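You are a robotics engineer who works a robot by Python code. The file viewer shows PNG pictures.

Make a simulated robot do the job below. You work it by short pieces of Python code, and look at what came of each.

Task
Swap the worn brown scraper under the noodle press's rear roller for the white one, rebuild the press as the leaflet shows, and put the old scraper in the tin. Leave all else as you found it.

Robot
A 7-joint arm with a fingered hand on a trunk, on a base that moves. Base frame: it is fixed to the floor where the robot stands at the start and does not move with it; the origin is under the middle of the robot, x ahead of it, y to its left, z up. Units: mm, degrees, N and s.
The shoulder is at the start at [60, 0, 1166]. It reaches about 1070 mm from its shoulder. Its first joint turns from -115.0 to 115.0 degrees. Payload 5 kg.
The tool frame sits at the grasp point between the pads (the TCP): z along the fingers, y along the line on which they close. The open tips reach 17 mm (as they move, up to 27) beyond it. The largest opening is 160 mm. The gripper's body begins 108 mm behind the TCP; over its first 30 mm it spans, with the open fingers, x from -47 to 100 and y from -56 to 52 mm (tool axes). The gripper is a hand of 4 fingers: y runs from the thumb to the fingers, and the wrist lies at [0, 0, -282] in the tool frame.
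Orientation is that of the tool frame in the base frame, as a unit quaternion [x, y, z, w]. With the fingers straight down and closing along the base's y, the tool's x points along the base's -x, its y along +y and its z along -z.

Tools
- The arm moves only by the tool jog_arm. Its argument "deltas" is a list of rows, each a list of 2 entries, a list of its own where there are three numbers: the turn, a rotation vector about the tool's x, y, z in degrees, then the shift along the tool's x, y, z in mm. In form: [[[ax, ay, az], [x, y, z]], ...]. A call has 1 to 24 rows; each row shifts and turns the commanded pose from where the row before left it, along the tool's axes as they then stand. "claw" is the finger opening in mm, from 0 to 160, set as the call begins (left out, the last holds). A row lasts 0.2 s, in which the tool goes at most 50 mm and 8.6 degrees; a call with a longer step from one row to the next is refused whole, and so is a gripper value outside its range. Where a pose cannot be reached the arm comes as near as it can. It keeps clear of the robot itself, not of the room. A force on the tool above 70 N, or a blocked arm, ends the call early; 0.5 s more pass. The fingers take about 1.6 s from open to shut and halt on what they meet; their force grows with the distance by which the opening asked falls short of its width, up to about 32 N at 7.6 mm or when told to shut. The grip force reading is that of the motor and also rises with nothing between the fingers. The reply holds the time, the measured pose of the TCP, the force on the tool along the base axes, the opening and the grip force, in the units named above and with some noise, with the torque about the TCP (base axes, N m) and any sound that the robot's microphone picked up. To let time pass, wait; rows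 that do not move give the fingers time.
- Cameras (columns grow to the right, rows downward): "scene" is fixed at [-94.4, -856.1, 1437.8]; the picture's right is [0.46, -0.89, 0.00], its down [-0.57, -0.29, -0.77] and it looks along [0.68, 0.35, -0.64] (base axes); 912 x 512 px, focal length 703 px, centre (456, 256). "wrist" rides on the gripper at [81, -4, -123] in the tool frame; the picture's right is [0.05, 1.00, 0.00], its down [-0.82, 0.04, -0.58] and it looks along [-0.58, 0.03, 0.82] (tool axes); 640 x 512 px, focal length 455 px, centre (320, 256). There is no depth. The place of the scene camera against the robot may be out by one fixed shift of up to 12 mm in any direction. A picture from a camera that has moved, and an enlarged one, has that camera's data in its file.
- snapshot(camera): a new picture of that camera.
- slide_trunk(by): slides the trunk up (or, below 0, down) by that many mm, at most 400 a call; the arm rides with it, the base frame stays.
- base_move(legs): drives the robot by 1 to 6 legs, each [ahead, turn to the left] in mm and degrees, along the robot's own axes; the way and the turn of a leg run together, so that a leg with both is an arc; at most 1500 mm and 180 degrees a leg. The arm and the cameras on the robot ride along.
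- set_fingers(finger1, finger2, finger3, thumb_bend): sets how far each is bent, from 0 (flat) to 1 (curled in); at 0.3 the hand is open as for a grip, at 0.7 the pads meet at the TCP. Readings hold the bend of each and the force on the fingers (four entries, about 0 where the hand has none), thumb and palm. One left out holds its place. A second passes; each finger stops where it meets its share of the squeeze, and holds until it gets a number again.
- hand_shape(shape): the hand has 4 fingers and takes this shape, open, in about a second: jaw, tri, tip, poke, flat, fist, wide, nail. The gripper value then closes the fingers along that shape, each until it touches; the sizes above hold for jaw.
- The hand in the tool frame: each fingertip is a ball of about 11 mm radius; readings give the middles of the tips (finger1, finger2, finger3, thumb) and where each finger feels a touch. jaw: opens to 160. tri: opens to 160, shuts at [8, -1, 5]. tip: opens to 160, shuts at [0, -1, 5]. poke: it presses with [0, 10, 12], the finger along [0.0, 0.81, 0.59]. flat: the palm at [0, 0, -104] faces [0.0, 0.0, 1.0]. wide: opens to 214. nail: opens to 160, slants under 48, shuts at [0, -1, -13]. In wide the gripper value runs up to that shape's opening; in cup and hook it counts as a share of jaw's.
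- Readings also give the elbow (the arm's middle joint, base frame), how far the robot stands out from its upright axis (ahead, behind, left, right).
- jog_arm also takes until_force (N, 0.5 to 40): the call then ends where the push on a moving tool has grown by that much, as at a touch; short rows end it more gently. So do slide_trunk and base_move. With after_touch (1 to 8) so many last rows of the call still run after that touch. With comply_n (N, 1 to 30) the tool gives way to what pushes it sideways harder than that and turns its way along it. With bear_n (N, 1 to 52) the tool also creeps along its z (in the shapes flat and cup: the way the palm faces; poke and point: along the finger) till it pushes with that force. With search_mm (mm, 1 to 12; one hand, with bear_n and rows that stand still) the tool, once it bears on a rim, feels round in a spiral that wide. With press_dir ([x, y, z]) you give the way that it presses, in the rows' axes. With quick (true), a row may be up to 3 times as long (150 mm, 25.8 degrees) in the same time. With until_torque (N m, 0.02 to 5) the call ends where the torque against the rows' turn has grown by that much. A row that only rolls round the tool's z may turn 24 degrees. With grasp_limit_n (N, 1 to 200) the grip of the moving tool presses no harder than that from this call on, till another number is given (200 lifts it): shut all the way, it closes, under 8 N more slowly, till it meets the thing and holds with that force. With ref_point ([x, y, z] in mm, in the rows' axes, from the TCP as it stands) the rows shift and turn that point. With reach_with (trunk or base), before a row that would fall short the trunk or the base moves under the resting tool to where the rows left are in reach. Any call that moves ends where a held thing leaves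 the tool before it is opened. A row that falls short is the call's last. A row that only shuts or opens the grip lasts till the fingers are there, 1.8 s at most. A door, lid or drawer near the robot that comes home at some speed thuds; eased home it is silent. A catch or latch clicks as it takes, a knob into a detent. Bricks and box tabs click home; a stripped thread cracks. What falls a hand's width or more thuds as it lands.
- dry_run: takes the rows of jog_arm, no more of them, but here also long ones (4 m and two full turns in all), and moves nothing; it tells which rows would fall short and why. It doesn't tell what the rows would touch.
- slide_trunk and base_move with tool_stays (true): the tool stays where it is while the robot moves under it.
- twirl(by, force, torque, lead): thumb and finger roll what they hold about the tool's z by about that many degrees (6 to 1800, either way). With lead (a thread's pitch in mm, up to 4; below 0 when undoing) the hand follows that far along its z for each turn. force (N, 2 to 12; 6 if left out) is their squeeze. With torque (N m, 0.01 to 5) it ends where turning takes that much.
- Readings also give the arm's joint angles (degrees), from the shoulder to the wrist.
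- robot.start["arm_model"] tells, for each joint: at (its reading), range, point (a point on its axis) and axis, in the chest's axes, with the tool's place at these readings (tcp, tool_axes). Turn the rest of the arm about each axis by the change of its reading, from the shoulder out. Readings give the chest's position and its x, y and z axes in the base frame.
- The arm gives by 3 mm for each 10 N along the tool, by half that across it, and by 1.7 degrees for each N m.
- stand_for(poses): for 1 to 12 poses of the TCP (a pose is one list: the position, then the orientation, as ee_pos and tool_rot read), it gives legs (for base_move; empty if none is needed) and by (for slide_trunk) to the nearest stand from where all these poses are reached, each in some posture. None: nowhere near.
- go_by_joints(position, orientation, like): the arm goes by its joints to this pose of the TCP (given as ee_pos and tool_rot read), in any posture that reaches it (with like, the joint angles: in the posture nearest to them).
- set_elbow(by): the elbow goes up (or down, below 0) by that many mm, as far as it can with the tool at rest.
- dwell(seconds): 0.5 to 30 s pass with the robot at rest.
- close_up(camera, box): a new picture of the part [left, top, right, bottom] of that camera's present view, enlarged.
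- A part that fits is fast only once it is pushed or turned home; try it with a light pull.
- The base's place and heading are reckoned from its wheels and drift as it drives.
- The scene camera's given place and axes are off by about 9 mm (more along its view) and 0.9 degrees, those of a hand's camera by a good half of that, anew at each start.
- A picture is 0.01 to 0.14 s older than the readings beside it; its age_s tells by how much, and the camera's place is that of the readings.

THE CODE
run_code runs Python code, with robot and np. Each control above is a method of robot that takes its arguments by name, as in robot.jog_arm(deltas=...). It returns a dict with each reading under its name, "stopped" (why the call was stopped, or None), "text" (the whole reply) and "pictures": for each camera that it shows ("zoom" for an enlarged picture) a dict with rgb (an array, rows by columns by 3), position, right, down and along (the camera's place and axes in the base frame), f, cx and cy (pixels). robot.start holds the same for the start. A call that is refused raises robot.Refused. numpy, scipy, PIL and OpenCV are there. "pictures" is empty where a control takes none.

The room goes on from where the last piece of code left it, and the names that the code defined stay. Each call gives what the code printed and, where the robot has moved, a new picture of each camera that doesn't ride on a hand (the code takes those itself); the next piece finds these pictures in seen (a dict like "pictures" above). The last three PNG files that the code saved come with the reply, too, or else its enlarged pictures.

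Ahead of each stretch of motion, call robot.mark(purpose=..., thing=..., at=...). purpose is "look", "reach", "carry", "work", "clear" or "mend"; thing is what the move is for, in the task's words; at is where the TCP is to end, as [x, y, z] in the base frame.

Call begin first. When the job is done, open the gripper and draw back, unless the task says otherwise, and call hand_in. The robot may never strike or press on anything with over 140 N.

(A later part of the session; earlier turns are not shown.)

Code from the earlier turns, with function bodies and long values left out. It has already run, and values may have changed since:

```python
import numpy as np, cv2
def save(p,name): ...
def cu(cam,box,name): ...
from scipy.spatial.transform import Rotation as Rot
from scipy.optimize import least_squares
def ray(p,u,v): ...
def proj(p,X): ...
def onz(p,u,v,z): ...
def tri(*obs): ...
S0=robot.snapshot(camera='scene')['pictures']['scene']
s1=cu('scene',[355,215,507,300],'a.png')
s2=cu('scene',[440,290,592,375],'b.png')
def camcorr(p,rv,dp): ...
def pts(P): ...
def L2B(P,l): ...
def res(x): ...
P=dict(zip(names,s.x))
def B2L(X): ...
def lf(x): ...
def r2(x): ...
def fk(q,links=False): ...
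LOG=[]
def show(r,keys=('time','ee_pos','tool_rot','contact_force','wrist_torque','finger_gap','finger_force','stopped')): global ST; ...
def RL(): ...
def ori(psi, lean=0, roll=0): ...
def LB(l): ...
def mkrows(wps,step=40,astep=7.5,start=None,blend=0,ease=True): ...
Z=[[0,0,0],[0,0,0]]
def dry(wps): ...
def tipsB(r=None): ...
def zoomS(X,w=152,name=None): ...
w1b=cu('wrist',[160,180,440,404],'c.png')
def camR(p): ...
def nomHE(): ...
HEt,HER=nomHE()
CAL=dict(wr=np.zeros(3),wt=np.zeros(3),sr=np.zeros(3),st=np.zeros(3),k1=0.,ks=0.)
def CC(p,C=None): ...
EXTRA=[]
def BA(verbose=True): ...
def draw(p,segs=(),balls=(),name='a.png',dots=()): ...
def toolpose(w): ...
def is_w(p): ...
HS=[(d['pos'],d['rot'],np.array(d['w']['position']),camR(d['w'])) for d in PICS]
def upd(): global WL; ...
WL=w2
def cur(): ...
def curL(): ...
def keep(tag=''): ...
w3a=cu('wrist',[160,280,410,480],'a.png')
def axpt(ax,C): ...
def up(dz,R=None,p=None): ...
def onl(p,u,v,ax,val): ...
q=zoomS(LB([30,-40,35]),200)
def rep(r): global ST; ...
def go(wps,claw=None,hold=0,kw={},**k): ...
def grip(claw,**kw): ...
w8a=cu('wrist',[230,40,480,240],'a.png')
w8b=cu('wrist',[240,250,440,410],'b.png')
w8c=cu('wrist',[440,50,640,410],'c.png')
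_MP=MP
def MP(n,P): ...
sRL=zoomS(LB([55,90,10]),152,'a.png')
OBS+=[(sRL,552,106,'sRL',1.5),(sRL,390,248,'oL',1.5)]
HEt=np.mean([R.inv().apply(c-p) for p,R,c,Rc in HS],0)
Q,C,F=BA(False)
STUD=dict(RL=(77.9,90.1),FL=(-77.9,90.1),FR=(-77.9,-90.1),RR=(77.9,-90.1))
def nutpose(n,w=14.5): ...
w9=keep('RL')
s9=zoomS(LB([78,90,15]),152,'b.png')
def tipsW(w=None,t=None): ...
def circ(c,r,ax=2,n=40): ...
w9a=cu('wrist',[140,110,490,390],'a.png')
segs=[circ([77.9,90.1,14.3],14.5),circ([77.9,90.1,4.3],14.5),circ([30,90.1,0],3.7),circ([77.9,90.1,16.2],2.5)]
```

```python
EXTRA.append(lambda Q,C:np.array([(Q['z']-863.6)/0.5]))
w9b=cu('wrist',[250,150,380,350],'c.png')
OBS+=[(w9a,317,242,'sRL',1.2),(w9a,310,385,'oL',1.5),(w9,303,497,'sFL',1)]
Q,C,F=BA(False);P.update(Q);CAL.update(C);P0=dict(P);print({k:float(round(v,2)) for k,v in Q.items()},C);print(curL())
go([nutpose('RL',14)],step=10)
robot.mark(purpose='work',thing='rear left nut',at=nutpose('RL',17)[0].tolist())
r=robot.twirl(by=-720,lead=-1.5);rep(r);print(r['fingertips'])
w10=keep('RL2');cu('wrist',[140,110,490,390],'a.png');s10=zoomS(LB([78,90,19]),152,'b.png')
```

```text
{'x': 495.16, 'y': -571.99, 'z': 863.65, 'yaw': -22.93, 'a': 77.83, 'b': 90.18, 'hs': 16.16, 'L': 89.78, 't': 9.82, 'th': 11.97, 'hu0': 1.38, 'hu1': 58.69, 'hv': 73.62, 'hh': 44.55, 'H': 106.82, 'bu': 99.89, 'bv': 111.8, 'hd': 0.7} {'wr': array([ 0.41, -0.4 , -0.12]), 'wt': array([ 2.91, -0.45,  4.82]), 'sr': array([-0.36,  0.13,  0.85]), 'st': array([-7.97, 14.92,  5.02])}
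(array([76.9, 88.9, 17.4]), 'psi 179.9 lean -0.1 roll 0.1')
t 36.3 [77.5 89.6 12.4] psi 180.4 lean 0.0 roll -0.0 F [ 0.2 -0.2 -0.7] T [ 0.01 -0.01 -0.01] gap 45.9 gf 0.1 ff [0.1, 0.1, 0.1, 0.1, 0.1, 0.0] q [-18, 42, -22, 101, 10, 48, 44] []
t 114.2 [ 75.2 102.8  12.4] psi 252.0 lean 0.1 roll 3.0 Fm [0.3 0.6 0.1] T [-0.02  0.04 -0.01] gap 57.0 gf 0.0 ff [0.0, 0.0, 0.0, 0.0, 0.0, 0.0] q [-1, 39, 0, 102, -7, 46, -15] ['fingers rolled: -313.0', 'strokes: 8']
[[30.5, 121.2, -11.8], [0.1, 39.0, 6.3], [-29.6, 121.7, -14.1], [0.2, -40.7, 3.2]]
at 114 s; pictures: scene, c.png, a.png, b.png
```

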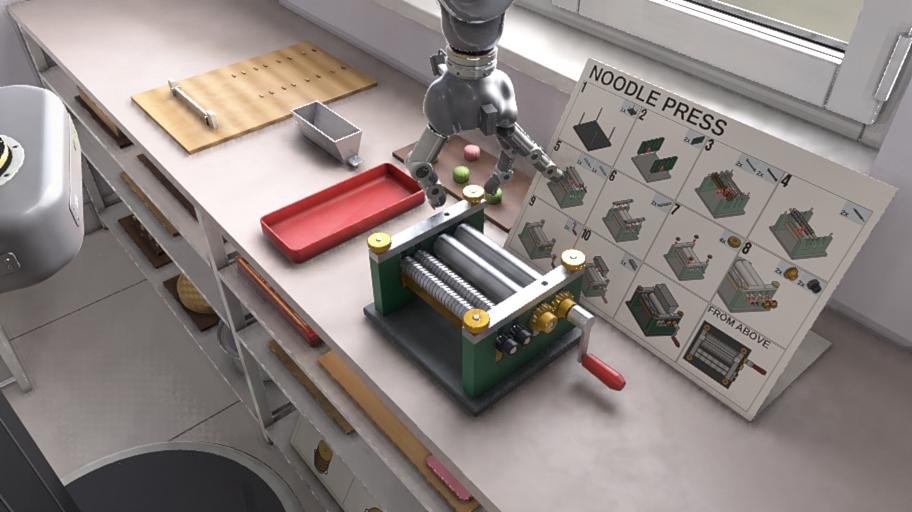

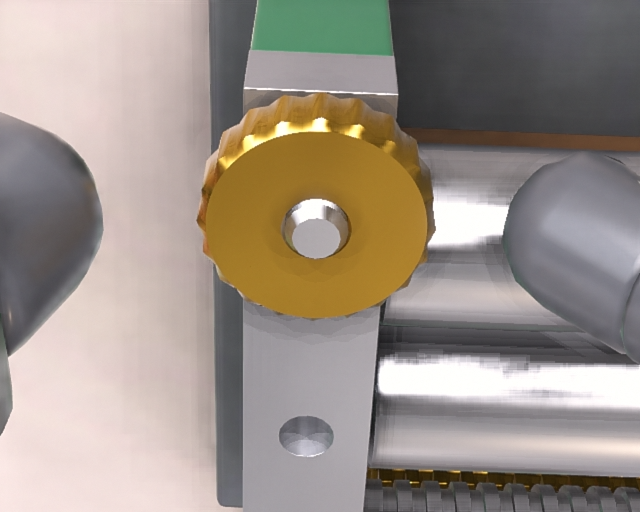

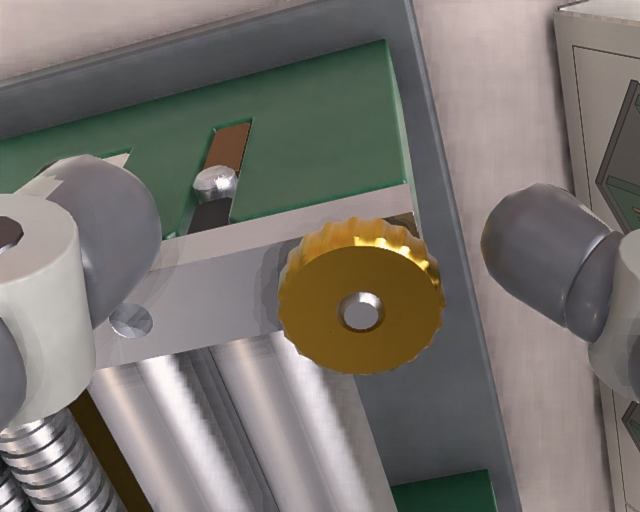

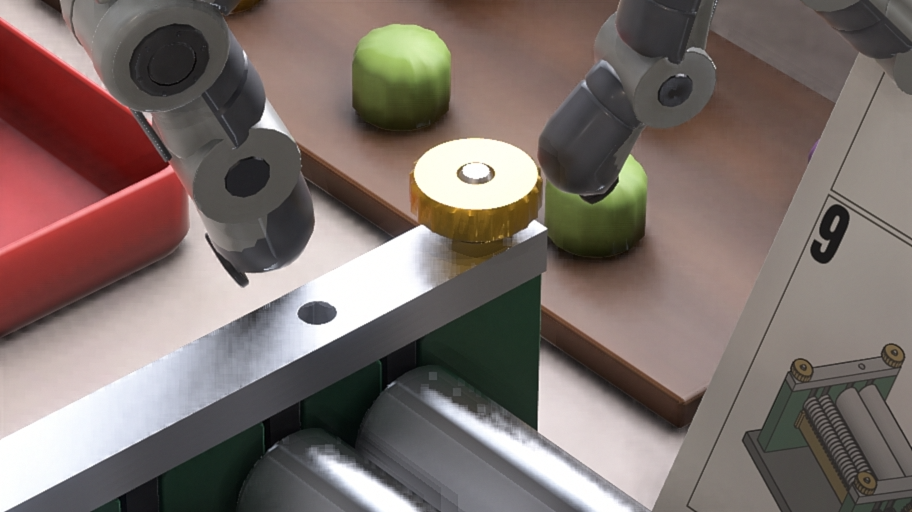

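```python
print(r['text'])
print(r.keys())
print(onl(s10,477,174,1,90.1),onl(s9,477,178,1,90.1))
for nm,s_ in (('before',s9),('after',s10)):
    im=np.asarray(s_['rgb']).astype(float)
    col=im[120:260,470:485].mean(1)
    m=(col[:,0]>200)&(col[:,1]>170);print(nm,np.where(m)[0][[0,-1]]+120)
cu('scene',[350,170,640,420],'a.png');save(WL,'b.png')
```

```text
time: 114.2
ee_pos: [602.8, -506.1, 875.5]
tool_rot: [0.909, 0.415, 0.02, -0.017]
contact_force: [0.5, 0.0, 0.0]
mean force: [0.48, 0.43, 0.09]
wrist_torque: [0.0, 0.04, -0.01]
finger_gap: 57.0
finger_force: 0.0
shape: tip
bend: [0.03, 0.56, 0.02, 0.56]
finger forces: [0.0, 0.0, 0.0, 0.0, 0.0, 0.0]
fingertips: [[30.5, 121.2, -11.8], [0.1, 39.0, 6.3], [-29.6, 121.7, -14.1], [0.2, -40.7, 3.2]]
joint angles: [-0.9, 39.3, -0.5, 101.9, -7.1, 46.3, -14.7]
elbow: [384.8, -339.9, 1440.4]
trunk travel left (down, up): [-774.0, 216.0]
robot x, y, heading: [128.5, -131.0, -40.2]
stands out: [746.0, 302.0, 345.0, 345.0]
chest position: [125.3, -128.5, 1164.4]
chest axes: [[0.7639, -0.6454, -0.0001], [0.6454, 0.7639, -0.0001], [0.0001, 0.0, 1.0]]
fingers rolled: -313.0
strokes: 8
dict_keys(['stopped', 'text', 'time', 'ee_pos', 'tool_rot', 'contact_force', 'mean force', 'wrist_torque', 'finger_gap', 'finger_force', 'shape', 'bend', 'finger forces', 'fingertips', 'joint angles', 'elbow', 'trunk travel left (down, up)', 'robot x, y, heading', 'stands out', 'chest position', 'chest axes', 'fingers rolled', 'strokes', 'pictures'])
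[78.03 90.1  14.9 ] [77.85 90.1  13.84]
before [143 213]
after [138 209]
at 114 s; pictures: a.png, b.png
```

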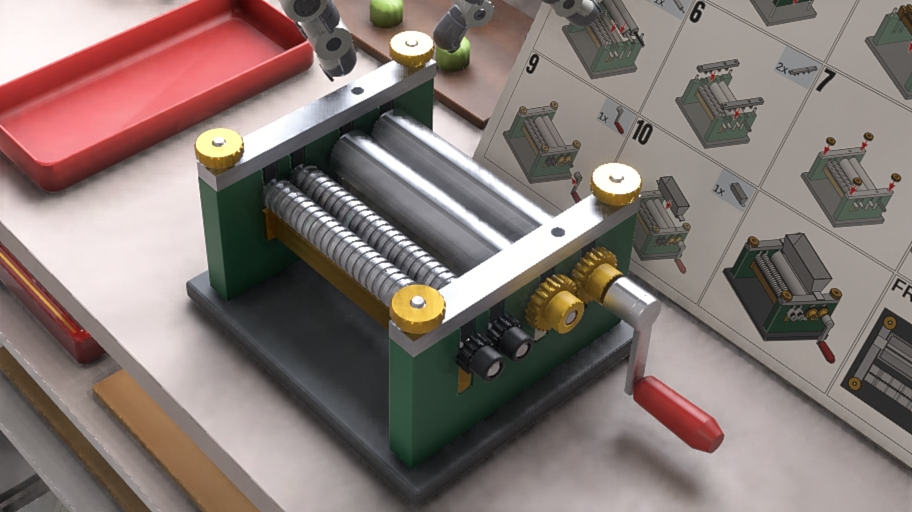

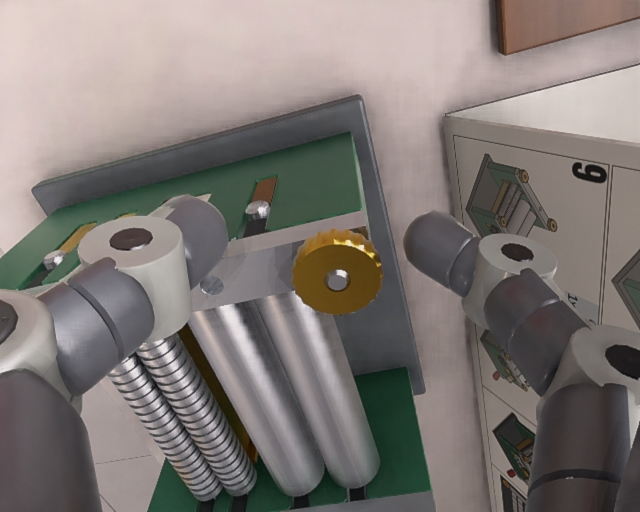

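```python
def studpose(n,w,psi): return LB([STUD[n][0],STUD[n][1],w]),ori(psi)
robot.mark(purpose='mend',thing='rear left nut',at=studpose('RL',19,150)[0].tolist())
p0,R0c=cur()
go([(p0+[0,0,7],ori(245),7),studpose('RL',19.3,215)+(6,),studpose('RL',19.3,150)],claw=48,astep=8.4,hold=2,ease=False)
wa=cu('wrist',[180,140,450,356],'a.png')
def studchk(p,n,u,v,w=16.2):
    l=onl(p,u,v,2,w);print('stud seen',l,'tcp',curL()[0]);return l
draw(wa,[circ([*STUD['RL'],16.2],2.5),circ([*STUD['RL'],15.4],14.5),circ([30,90.1,0],3.7)],[(x,11) for x in tipsW()],'a.png')
zoomS(LB([78,90,19]),152,'b.png')
```

```text
t 117.3 [77.  89.5 19.5] psi 149.8 lean -0.2 roll 0.0 Fm [0.  0.  0.2] T [ 0.02 -0.   -0.01] gap 47.6 gf 0.0 ff [0.0, 0.0, 0.0, 0.0, 0.0, 0.0] q [-22, 42, -28, 102, 15, 50, 69] []
at 117 s; pictures: scene, a.png, b.png
```

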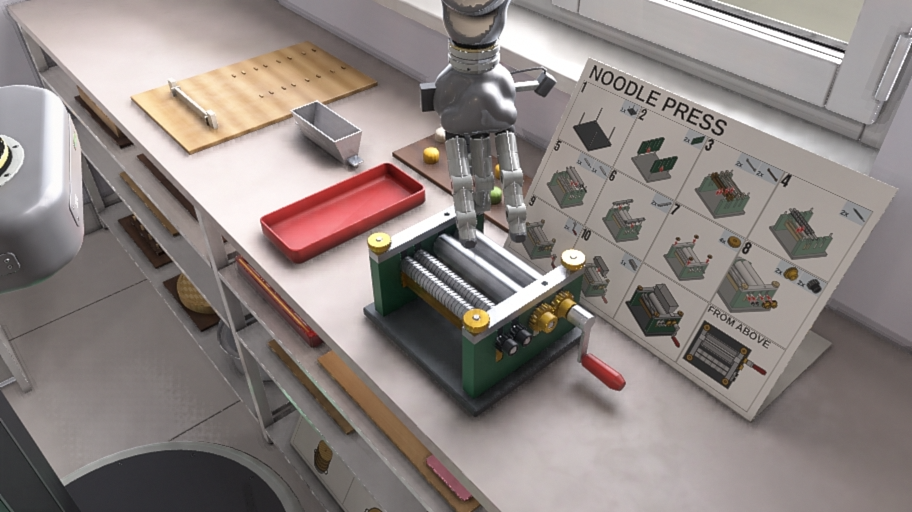

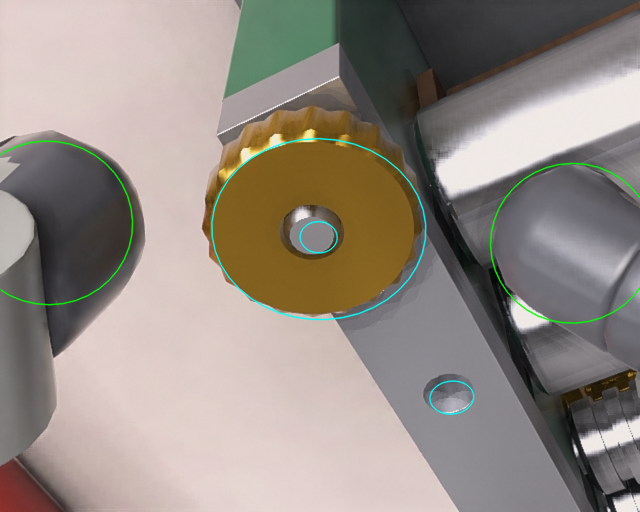

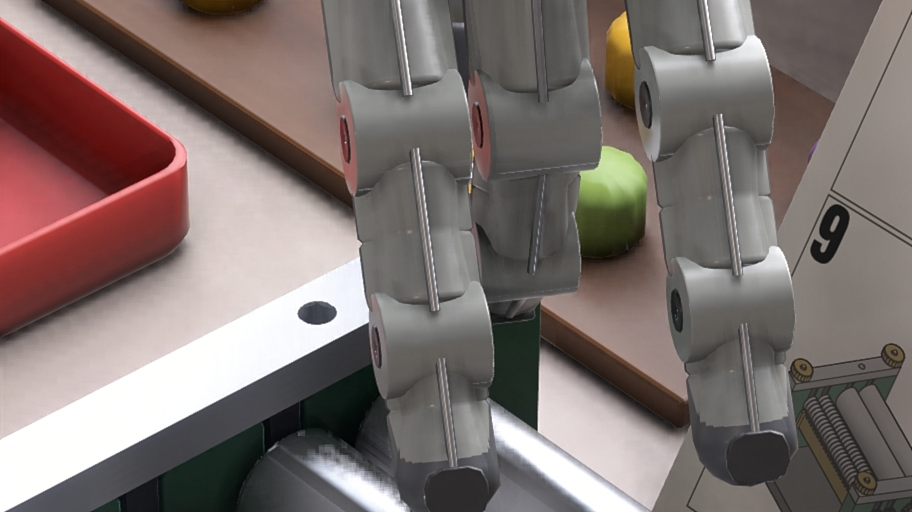

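```python
zt=-124.
def r2(x):
    a,b,c,d,e,up_=lf(x);out=[];SCc=CC(S0)
    for X,uv in((a,(751,419)),(b,(897,187)),(c,(589,58))): out+=list(proj(SCc,LB(X))-uv)
    for (A,B,uv) in((c,d,(521,209)),(a,d,(610,320))):
        pa,pb=proj(SCc,LB(A)),proj(SCc,LB(B));t=(pb-pa)/np.linalg.norm(pb-pa);w=np.array(uv)-pa;out.append(t[0]*w[1]-t[1]*w[0])
    return out
s=least_squares(r2,[146,-333,0,20,450,300]);print(s.x,np.array(lf(s.x)[:4]))
print('leaflet corner from wrist',onl(w10,446,116,2,zt))
studchk(wa,'RL',313,238)
# commanded-pose tracker
CMD=list(toolpose(WL))
def meas():
    p,R=toolpose(WL);return (0.6*p+0.4*np.array(ST['ee_pos'])),Rot.concatenate([R,Rot.from_quat(ST['tool_rot'])]).mean()
CMD=list(meas())
def cur(): return CMD[0].copy(),CMD[1]
def curL(pose=None):
    p,R=pose or meas();M=(RL().inv()*R).as_matrix();y=M[:,1];z=M[:,2]
    return B2L(p).round(1),'psi %.1f lean %.1f roll %.1f'%(np.degrees(np.arctan2(-y[0],y[1]))%360,np.degrees(np.arctan2(-z[0],-z[2])),np.degrees(np.arcsin(z[1])))
def fuse(K):
    p,R=meas();CMD[0]=CMD[0]+K*(p-CMD[0]);CMD[1]=CMD[1]*Rot.from_rotvec(K*(CMD[1].inv()*R).as_rotvec())
def jog(rows,quiet=False,**kw):
    r=robot.jog_arm(deltas=rows,**kw);LOG.append({k:v for k,v in r.items() if k!='pictures'})
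    for a,t in rows:
        CMD[0]=CMD[0]+CMD[1].apply(t);CMD[1]=CMD[1]*Rot.from_rotvec(np.radians(a))
    global ST
    if quiet and not r['stopped']: ST=r;upd()
    else: rep(r)
    bad=r['stopped'] or 'short' in r['text'] or 'bear_n' in kw or 'comply_n' in kw
    if bad: fuse(1)
    elif np.linalg.norm(r['contact_force'])<3: fuse(0.25)
    r['bad']=bool(r['stopped'] or 'short' in r['text'])
    return r
def go(wps,claw=None,hold=0,kw={},pre=0,**k):
    rows=[Z]*pre+mkrows(wps,**k)+[Z]*hold
    while rows:
        a=dict(kw)
        if claw is not None:a['claw']=claw
        r=jog(rows[:24],quiet=len(rows)>24,**a);rows=rows[24:]
        if r['bad']: break
    return r
def grip(claw,**kw): return jog([Z],claw=claw,**kw)
def rollrows(ang,dz=0,dxy=(0,0)):
    # ang>0: anticlockwise seen from above (undo); dz up
    n=int(np.ceil(abs(ang)/23.5));w=np.ones(n+1);w[0]=w[-1]=0.55;w/=w.sum()
    rows=[];R=cur()[1];d=RL().apply([dxy[0],dxy[1],dz])
    for k in w:
        rows.append([[0,0,float(-ang*k)],R.inv().apply(d*k).round(3).tolist() if np.any(d) else [0,0,0]]);R=R*Rot.from_rotvec([0,0,np.radians(-ang*k)])
    return rows
print(curL())
```

```text
[ 147.16 -325.24    0.03   30.29  422.14  300.95] [[ 147.16 -325.24 -124.  ]
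 [ 298.96 -325.16  135.86]
 [ 298.75   96.98  135.86]
 [ 146.95   96.91 -124.  ]]
leaflet corner from wrist [ 142.86   89.52 -124.  ]
stud seen [78.07 90.8  16.2 ] tcp [77.  89.5 19.5]
(array([77. , 89.8, 19.2]), 'psi 149.9 lean -0.2 roll -0.0')
at 117 s; pictures: none, as the robot has not moved
```

```python
robot.mark(purpose='work',thing='rear left nut',at=studpose('RL',20,150)[0].tolist())
go([(LB([78.0,90.6,19]),ori(150))],claw=0,hold=1,kw=dict(grasp_limit_n=14))
print(ST['fingertips'])
wb=cu('wrist',[180,140,450,356],'a.png')
```

```text
t 118.1 [77.7 90.3 20. ] psi 150.0 lean -0.1 roll -0.0 F [ 0.4  0.4 -0.6] T [0.   0.   0.01] gap 29.5 gf 0.0 ff [0.0, 0.1, 0.0, 0.0, 0.0, 0.1] q [-22, 42, -28, 101, 14, 50, 69] []
[[30.0, 125.2, -15.9], [-0.4, 24.8, 5.8], [-29.7, 125.9, -14.3], [-0.2, -28.4, 4.8]]
at 118 s; pictures: scene, a.png
```

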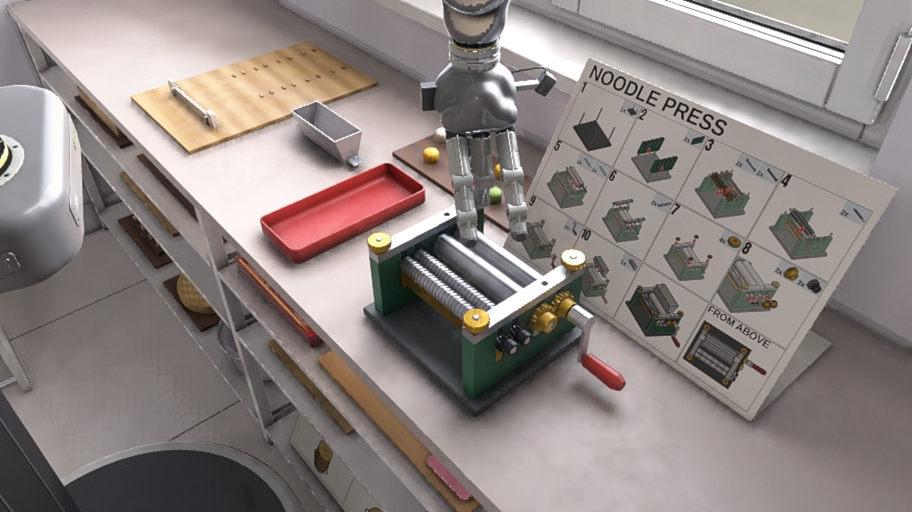

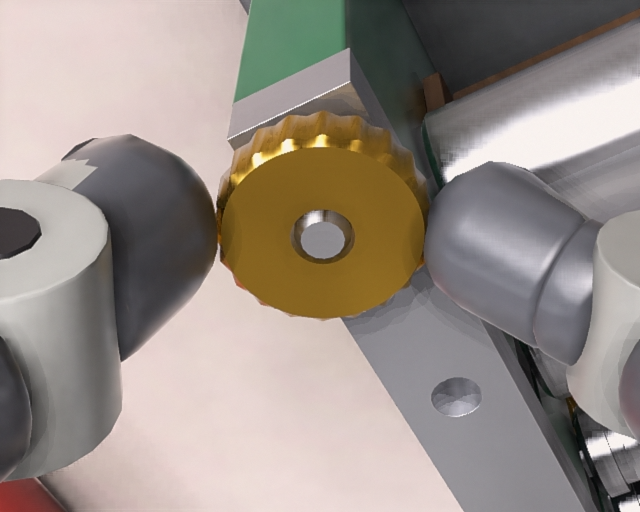

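```python
grip(0,grasp_limit_n=14)
r=jog(rollrows(225,dz=0.9)+[Z,Z])
wb=cu('wrist',[180,140,450,356],'a.png');s11=zoomS(LB([78,90,19]),152,'b.png')
```

```text
t 118.9 [77.5 90.2 19.6] psi 150.0 lean -0.1 roll -0.0 Fm [ 0.3 -0.2  0.3] T [-0.01  0.04 -0.03] gap 24.4 gf 14.3 ff [0.0, 12.2, 0.0, 0.0, 12.0, 0.0] q [-22, 42, -28, 101, 15, 50, 70] ['touch: [-, [1.1, 13.9, 6.3], -, [-1.6, -13.9, 4.4]]']
t 122.3 [77.7 91.2 20.1] psi 15.3 lean 0.1 roll -0.2 Fm [-0.3  0.1 -0.8] T [-0.01 -0.01 -0.01] gap 23.9 gf 13.5 ff [0.0, 12.2, 0.0, 0.0, 11.7, 0.0] q [18, 42, 25, 101, -38, 50, -116] ['touch: [-, [0.6, 14.2, 5.8], -, [-1.0, -13.3, 5.2]]']
at 122 s; pictures: scene, a.png, b.png
```

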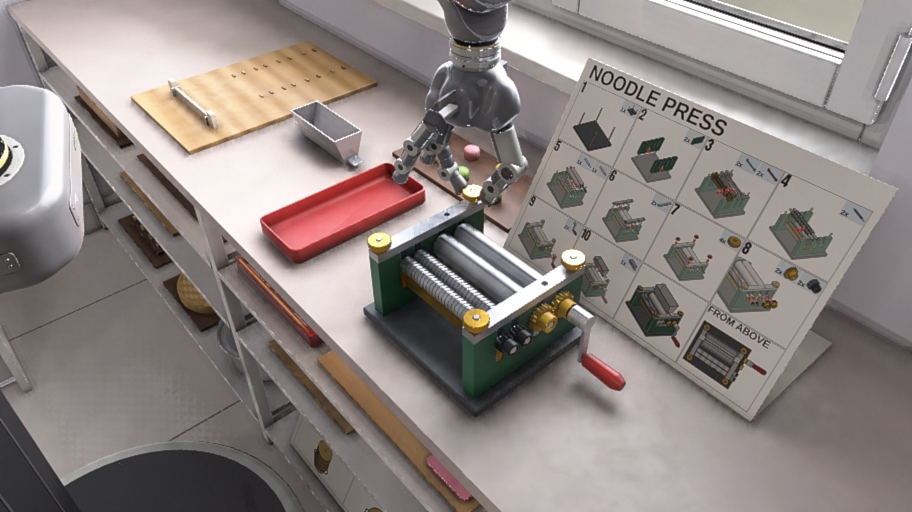

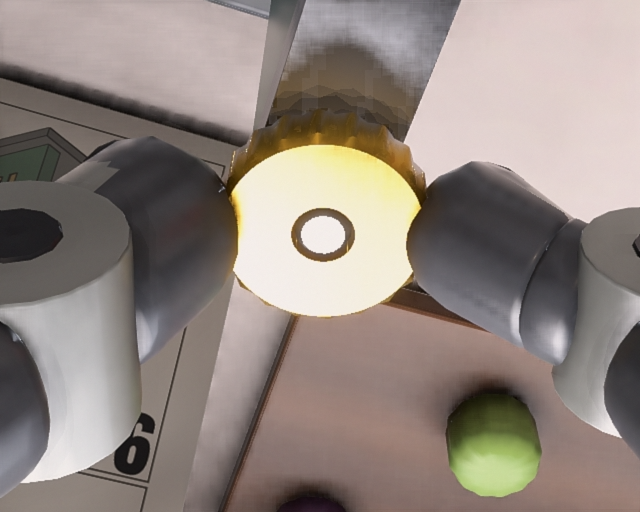

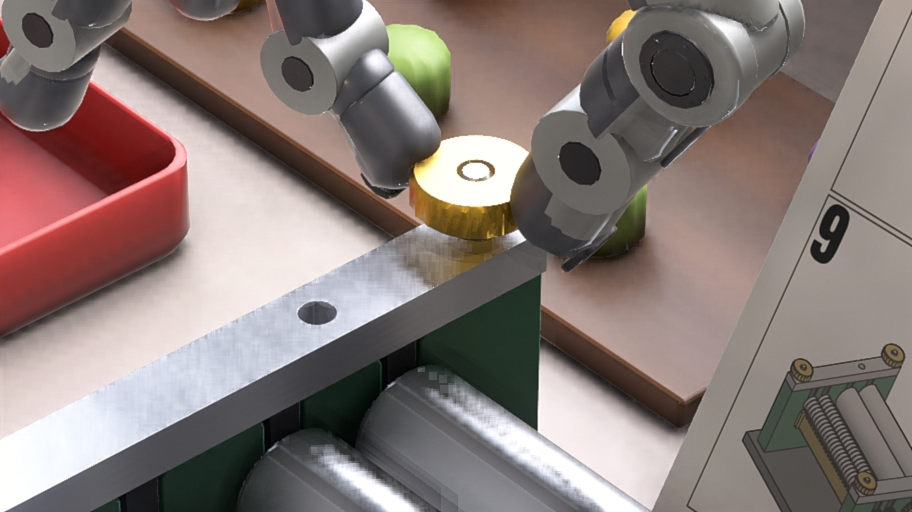

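```python
print([l for l in ST['text'].split('\n') if 'allow' in l])
def Fm(): return RL().inv().apply(ST.get('mean force',ST['contact_force']))
def psinow():
    y=(RL().inv()*cur()[1]).as_matrix()[:,1];return np.degrees(np.arctan2(-y[0],y[1]))%360
def back(ang,tgt,claw=43):
    # open, roll back, recentre on tgt (local xyz)
    grip(claw,quiet=True);d=np.array(tgt)-B2L(cur()[0])
    return jog(rollrows(ang,dz=d[2],dxy=d[:2]),quiet=True)
def nuttop(n,name=None):
    p=zoomS(LB([*STUD[n],19]),152,name);return p
AXY=dict(RL=(77.9,90.6))
PITCH=1.25
w=20.0
r=back(-345,[*AXY['RL'],w]);print(curL(),ST['joint angles'],ST['finger_gap'])
grip(0,grasp_limit_n=12)
r=jog(rollrows(360,dz=PITCH+0.8)+[Z,Z,Z])
wb=cu('wrist',[180,140,450,356],'a.png');s12=nuttop('RL','b.png')
```

```text
["joints allow a turn about the tool's z of: [360.0, -70.0]"]
(array([77. , 91.4, 21.8]), 'psi 30.0 lean 0.1 roll -0.1') [-43.2, 57.8, -59.9, 101.1, 39.7, 69.0, 163.6] 41.7
t 129.3 [77.3 91.7 22.7] psi 30.0 lean 0.2 roll -0.1 Fm [-0.2  0.5  0.1] T [-0.05 -0.03  0.04] gap 24.4 gf 11.8 ff [0.0, 11.7, 0.0, 0.0, 9.9, 0.0] q [-43, 58, -60, 101, 40, 69, 164] ['touch: [-, [-0.9, 13.4, 7.0], -, [-0.2, -15.2, 6.7]]']
t 133.4 [77.3 91.3 23.1] psi 30.1 lean -0.1 roll -0.3 Fm [1.7 1.5 3.2] T [-0.01 -0.   -0.03] gap 23.2 gf 12.1 ff [0.0, 10.1, 0.0, 0.0, 10.5, 0.0] q [19, 41, 26, 102, -39, 50, -130] ['touch: [-, [-2.1, 13.7, 6.6], -, [1.5, -15.2, 7.7]]']
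at 133 s; pictures: scene, a.png, b.png
```

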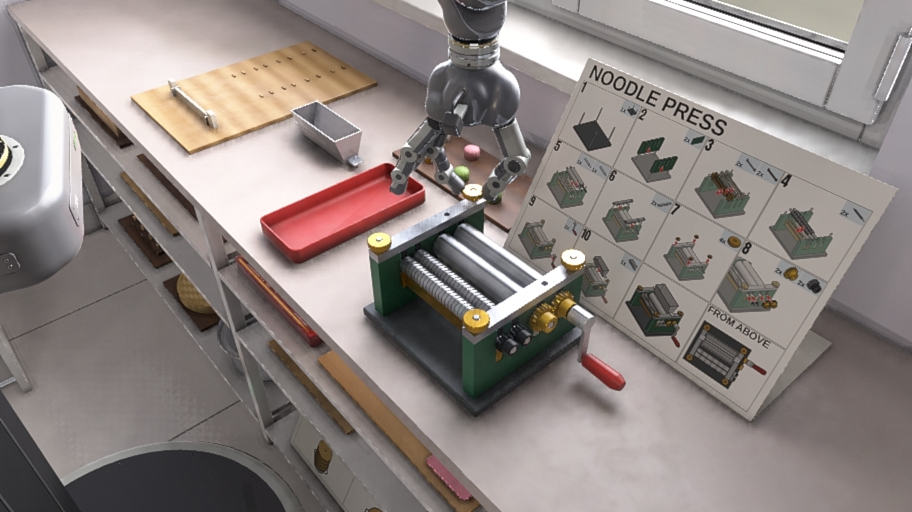

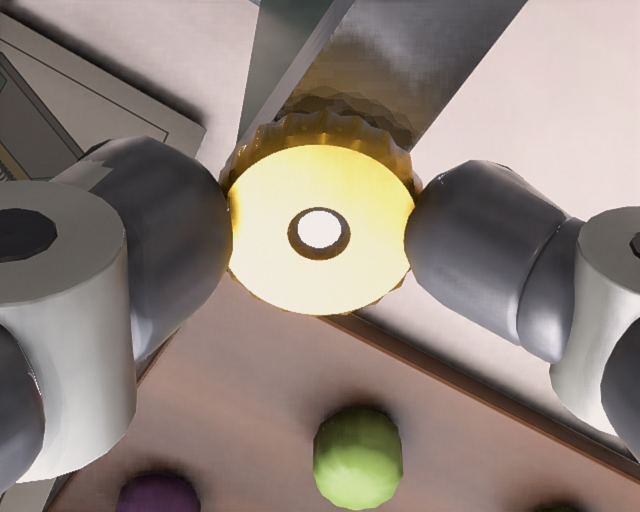

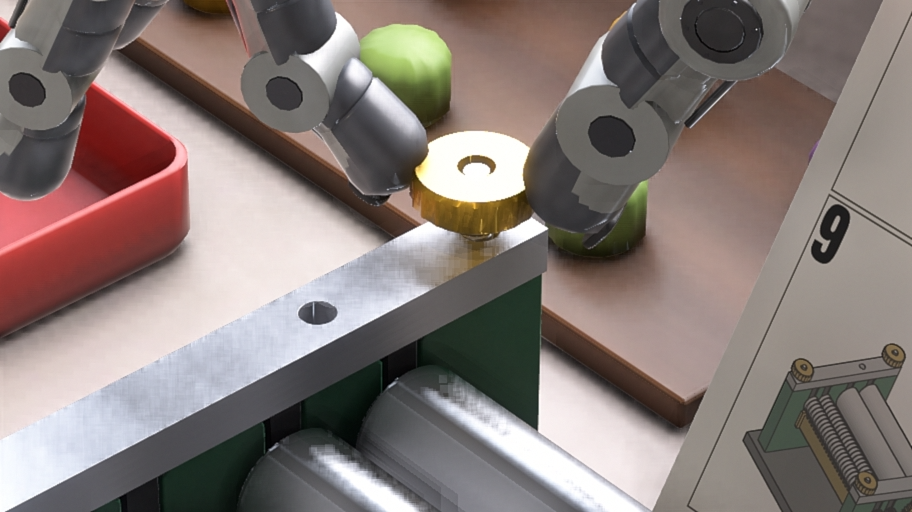

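```python
TOP=dict(RL=14.2+1.25*(313+225+360)/360)
def undo_stroke(n,psi0=80,ang=300,pull=1.8,force=12):
    b=(psinow()-psi0)%360
    if b<100:b+=360*(b>1e-3 and b<5)
    back(-b,[*AXY[n],max(18.6,TOP[n]+1.0)])
    grip(0,grasp_limit_n=force,quiet=True);w_=curL()[0]
    dz=PITCH*ang/360;r=jog(rollrows(ang,dz=dz+pull)+[Z,Z,Z],quiet=True);TOP[n]+=dz
    print(n,'top %.1f'%TOP[n],'start',w_,'end',curL()[0],'F',Fm().round(1),'gap',r['finger_gap'],r.get('touch'),[l for l in r['text'].split('\n') if 'sound' in l or 'hear' in l])
    return r
for k in range(2):
    r=undo_stroke('RL')
    if r['bad'] or Fm()[2]>-1.0: break
wb=cu('wrist',[180,140,450,356],'a.png');s12=nuttop('RL','b.png')
```

```text
RL top 18.4 start [76.6 91.9 17.6] end [78.4 92.  19.2] F [ 2.1  2.1 -1.2] gap 25.4 [None, [-0.6, 13.4, 6.4], None, [0.5, -14.2, 3.1]] []
RL top 19.4 start [77.6 90.  18.4] end [78.3 90.  22.4] F [-3.1  2.8 -0.6] gap 23.2 [None, [1.2, 15.4, 6.1], None, [-1.1, -12.6, 4.0]] []
at 154 s; pictures: scene, a.png, b.png
```

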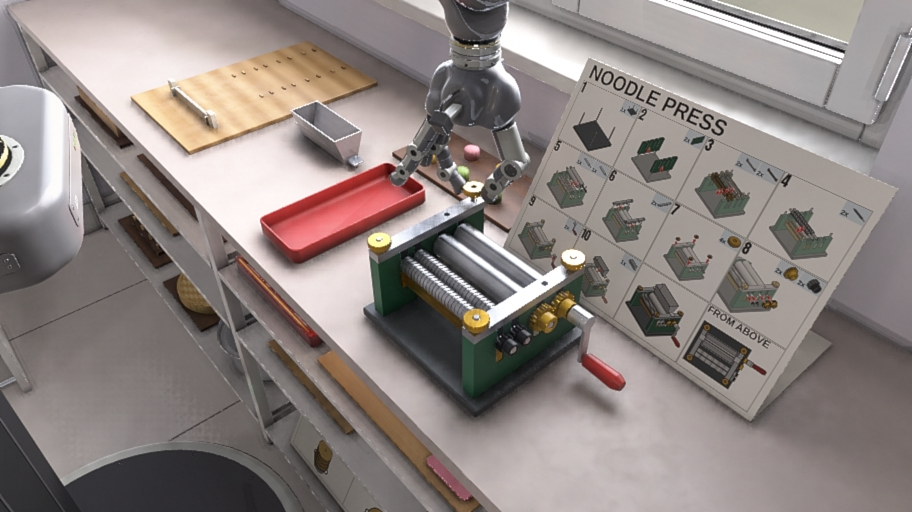

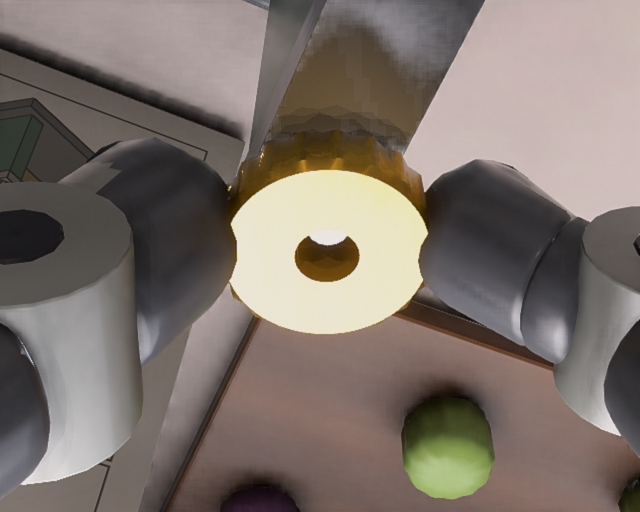

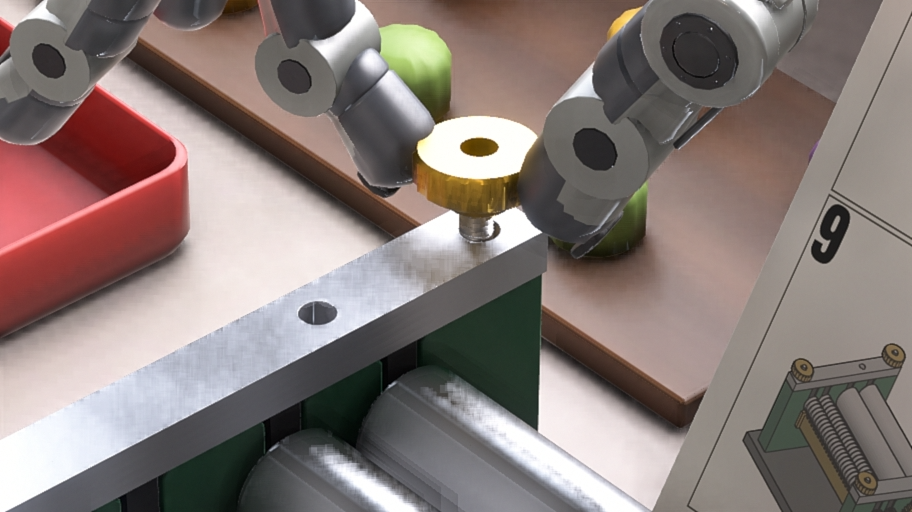

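```python
print(onl(s12,479,147,1,90.3))
robot.mark(purpose='carry',thing='rear left nut',at=LB([40,190,-110]).tolist())
r=go([up(16)],step=5,hold=2,kw=dict(until_force=8))
wb=cu('wrist',[180,140,450,356],'a.png');s13=zoomS(LB([78,90,25]),152,'b.png');w13=keep('RLoff')
```

```text
[78.56 90.3  21.87]
t 155.7 [78.4 90.1 38.5] psi 20.0 lean -0.0 roll -0.1 Fm [ 0.3  0.1 -0.8] T [-0.01  0.01  0.01] gap 23.1 gf 11.5 ff [0.1, 10.7, 0.0, 0.1, 10.7, 0.0] q [18, 40, 25, 101, -36, 52, -123] ['touch: [-, [0.7, 14.9, 6.2], -, [-0.5, -13.3, 4.0]]']
at 156 s; pictures: scene, a.png, b.png
```

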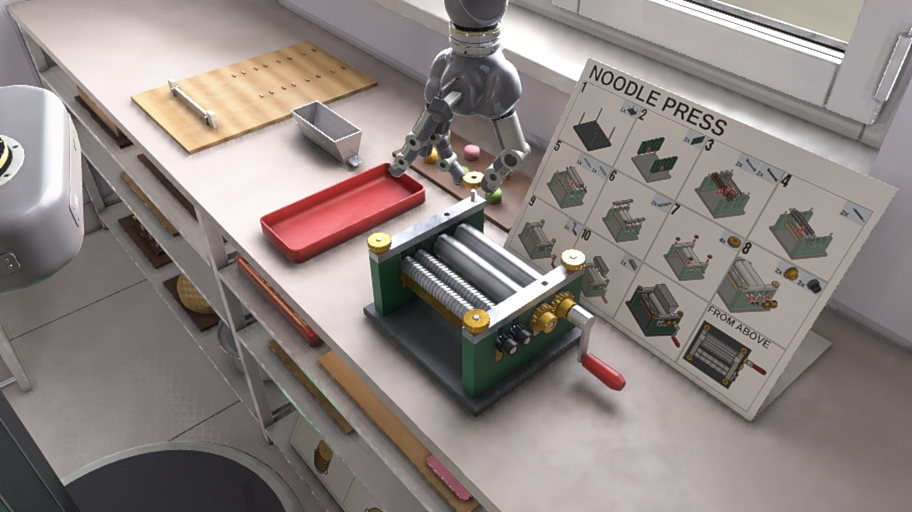

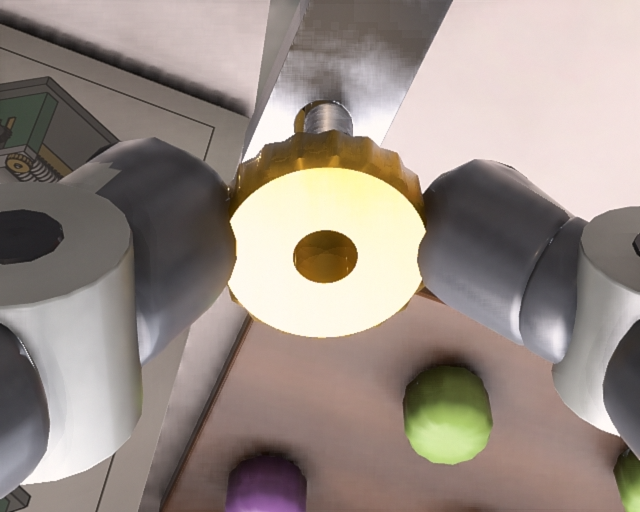

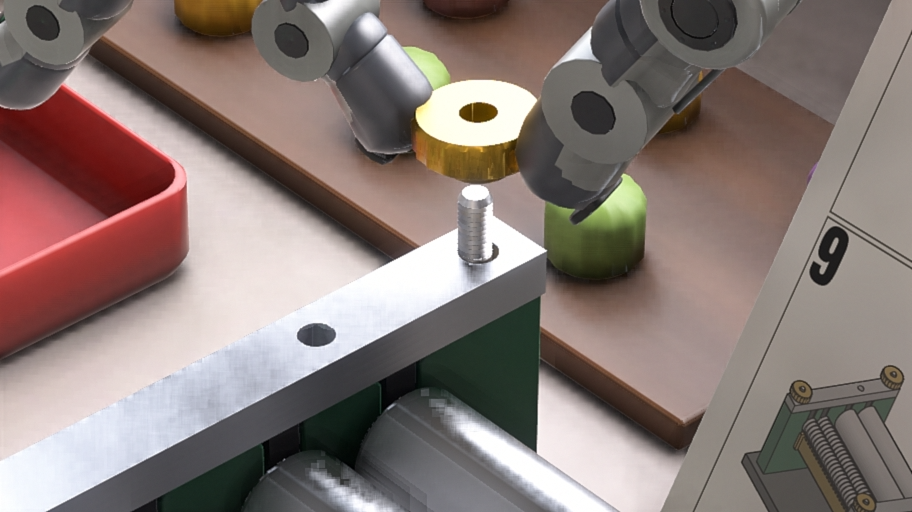

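```python
NPL=dict(RL=(20,450),FL=(-20,450),FR=(-60,450),RR=(-100,450))
NDOWN={}
def put_nut(n,via):
    u,v=NPL[n]
    robot.mark(purpose='carry',thing=n_name[n],at=LB([u,v,-107]).tolist())
    go(via+[(LB([u,v,-55]),ori(10)),(LB([u,v,-100]),ori(10),22)],step=45,blend=1.0)
    go([(LB([u,v,-113]),ori(10))],step=2,ease=False,kw=dict(until_force=2))
    NDOWN[n]=meas()
n_name=dict(RL='rear left nut',FL='front left nut',FR='front right nut',RR='rear right nut')
put_nut('RL',[(LB([70,150,48]),ori(18)),(LB([40,330,10]),ori(12))])
wb=cu('wrist',[180,140,450,356],'a.png');s14=zoomS(LB([20,450,-110]),120,'b.png')
```

```text
t 158.6 [  19.7  449.8 -100. ] psi 10.3 lean 0.2 roll -0.0 F [-1.6  0.1 -0.7] T [-0.01 -0.    0.02] gap 22.5 gf 12.2 ff [0.1, 10.5, 0.1, 0.0, 10.4, 0.0] q [-26, 51, 17, 106, -38, 32, -62] ['touch: [-, [2.0, 13.8, 5.9], -, [-0.3, -13.6, 3.9]]']
t 159.9 [  20.8  449.9 -105.7] psi 10.2 lean 0.2 roll 0.1 F [-0.1  0.4  0.4] T [-0.01 -0.03  0.02] gap 22.6 gf 12.0 ff [0.0, 12.0, 0.0, 0.0, 11.9, 0.0] q [-26, 52, 17, 106, -38, 31, -61] ['touch: [-, [1.1, 14.3, 7.3], -, [-1.7, -15.4, 4.6]]', "stopped in row 4: the force on the tool changed by as much as was asked; the commanded pose now lies on the row's line, as far along as the tool got"]
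at 160 s; pictures: scene, a.png, b.png
```

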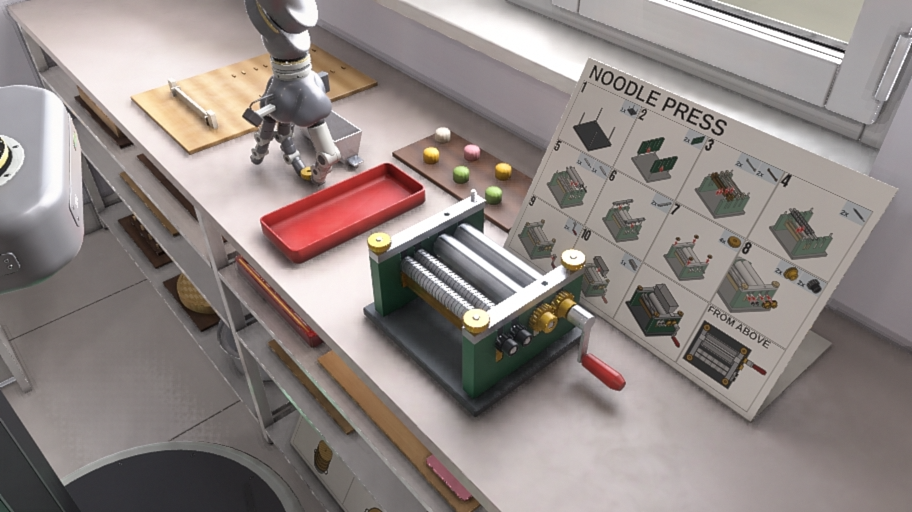

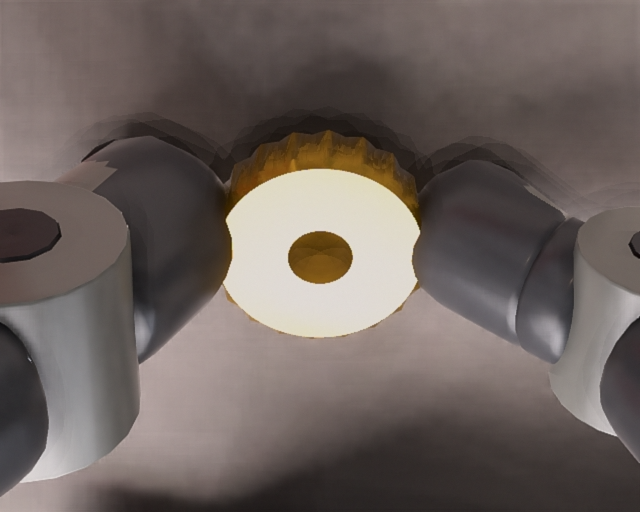

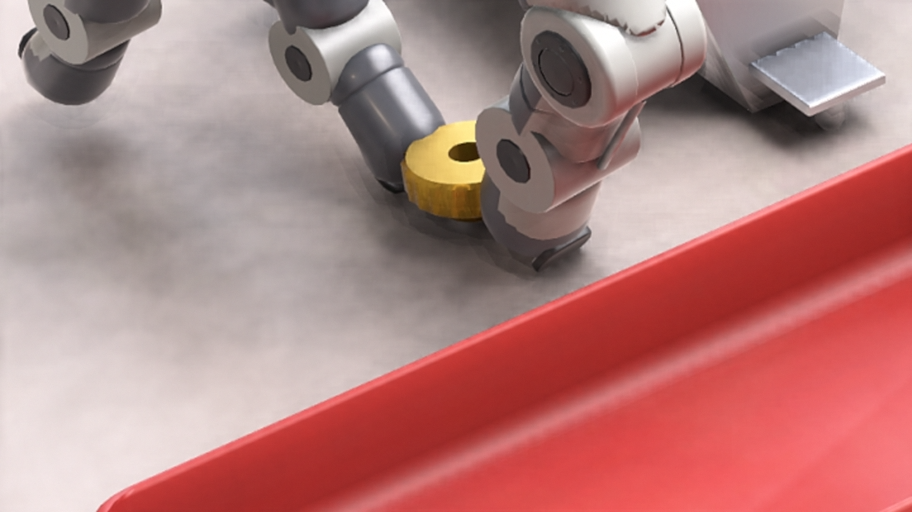

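```python
robot.mark(purpose='clear',thing='rear left nut',at=LB([20,450,-60]).tolist())
grip(42)
wb=cu('wrist',[180,140,450,356],'a.png');s14=zoomS(LB([20,450,-110]),120,'b.png');w14=keep('RLdown')
```

```text
t 161.4 [  20.8  450.  -106. ] psi 10.2 lean 0.2 roll 0.1 Fm [ 0.  -0.1  1. ] T [-0.    0.01  0.02] gap 39.6 gf 0.0 ff [0.0, 0.0, 0.0, 0.0, 0.1, 0.0] q [-26, 52, 17, 106, -38, 31, -61] []
at 161 s; pictures: scene, a.png, b.png
```

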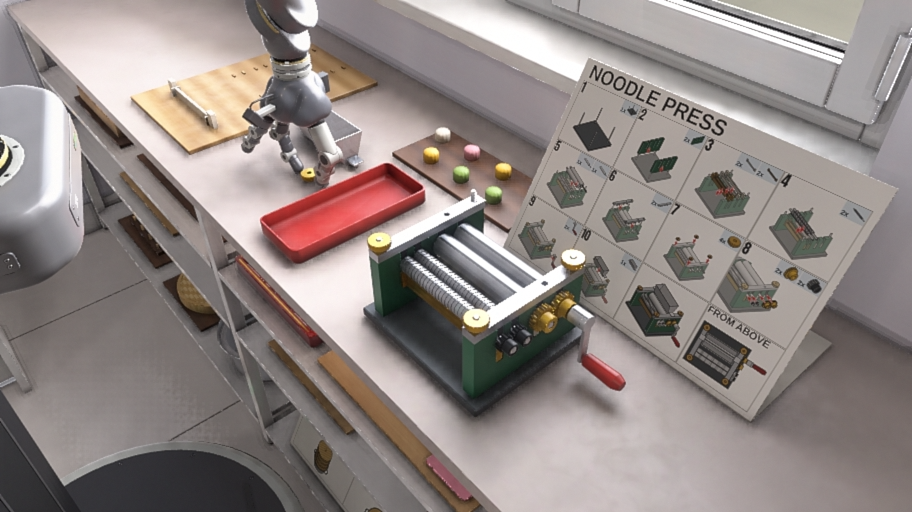

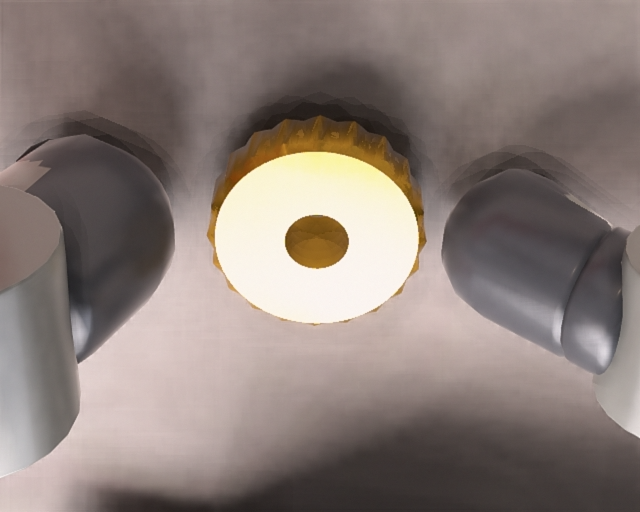

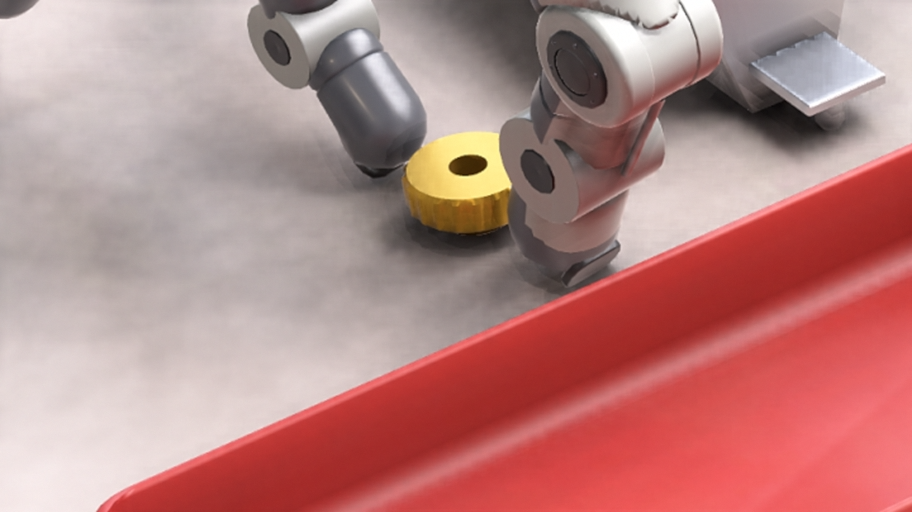

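```python
def travel(pts_,roll=0,Rend=None,rollspan=(0,1),step=45,claw=None,hold=0,blend=1.0,kw={},maxroll=22,dry_=False):
    # pts_: local points (optionally 4th = step); roll: total psi change, pure rolls about tool z
    p0,R=cur();ps=np.array([p0]+[LB(p[:3]) for p in pts_]);st=[p[3] if len(p)>3 else step for p in pts_]
    t=np.r_[0,np.cumsum([max(np.linalg.norm(ps[i+1]-ps[i])/st[i],1e-3) for i in range(len(st))])]
    ta,tb=t[rollspan[0]],t[rollspan[1]]
    k=max(1,abs(roll)/maxroll/(tb-ta))
    t=np.where(t<=ta,t,np.where(t>=tb,t+(k-1)*(tb-ta),ta+(t-ta)*k));tb=ta+(tb-ta)*k
    n=int(np.ceil(t[-1]));w=np.ones(n+1);w[0]=w[-1]=0.5;ts=np.cumsum(w)/w.sum()*t[-1]
    pos=lambda s:np.array([np.interp(s,t,ps[:,j]) for j in range(3)])
    rows=[];pp=p0;pa=0
    for i,s in enumerate(ts):
        b=max(0,min(blend,s,t[-1]-s));dd=np.linspace(-b,b,7);p=np.mean([pos(s+d) for d in dd],0)
        a=roll*np.mean([np.clip((s+d-ta)/(tb-ta),0,1) for d in dd]);rv=np.array([0,0,-(a-pa)])
        if i==len(ts)-1 and Rend is not None:
            rv2=np.degrees((R.inv()*Rend).as_rotvec())
            if np.linalg.norm(rv2)<8: rv=rv2
            else:
                rows.append([rv.tolist(),R.inv().apply(p-pp).round(3).tolist()]);R=R*Rot.from_rotvec(np.radians(rv));pp=p;rv=np.degrees((R.inv()*Rend).as_rotvec())
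        rows.append([rv.round(4).tolist(),R.inv().apply(p-pp).round(3).tolist()]);R=R*Rot.from_rotvec(np.radians(rv));pp=p;pa=a
    rows+=[Z]*hold
    if dry_: return rows
    while rows:
        a=dict(kw)
        if claw is not None:a['claw']=claw
        r=jog(rows[:24],quiet=len(rows)>24,**a);rows=rows[24:]
        if r['bad']: break
    return r
robot.mark(purpose='reach',thing=n_name['FL'],at=LB([-77.9,90.1,19.3]).tolist())
r=travel([(20,450,-50,30),(-20,330,40),(-77.9,90.1,50),(-77.9,90.1,32,15)],roll=80-360-psinow(),Rend=ori(80),rollspan=(1,3),claw=46)
wb=cu('wrist',[180,140,450,356],'a.png');draw(wb,[circ([*STUD['FL'],16.2],2.5),circ([*STUD['FL'],14.2],14.5)],[],'a.png')
```

```text
Traceback (most recent call last):
  File "code45", line 30, in <module>
    r=travel([(20,450,-50,30),(-20,330,40),(-77.9,90.1,50),(-77.9,90.1,32,15)],roll=80-360-psinow(),Rend=ori(80),rollspan=(1,3),claw=46)
  File "code45", line 26, in travel
    r=jog(rows[:24],quiet=len(rows)>24,**a);rows=rows[24:]
  File "code37", line 24, in jog
    r=robot.jog_arm(deltas=rows,**kw);LOG.append({k:v for k,v in r.items() if k!='pictures'})
Refused: row 3 steps farther than a row can; nothing moved
at 161 s; pictures: scene
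```

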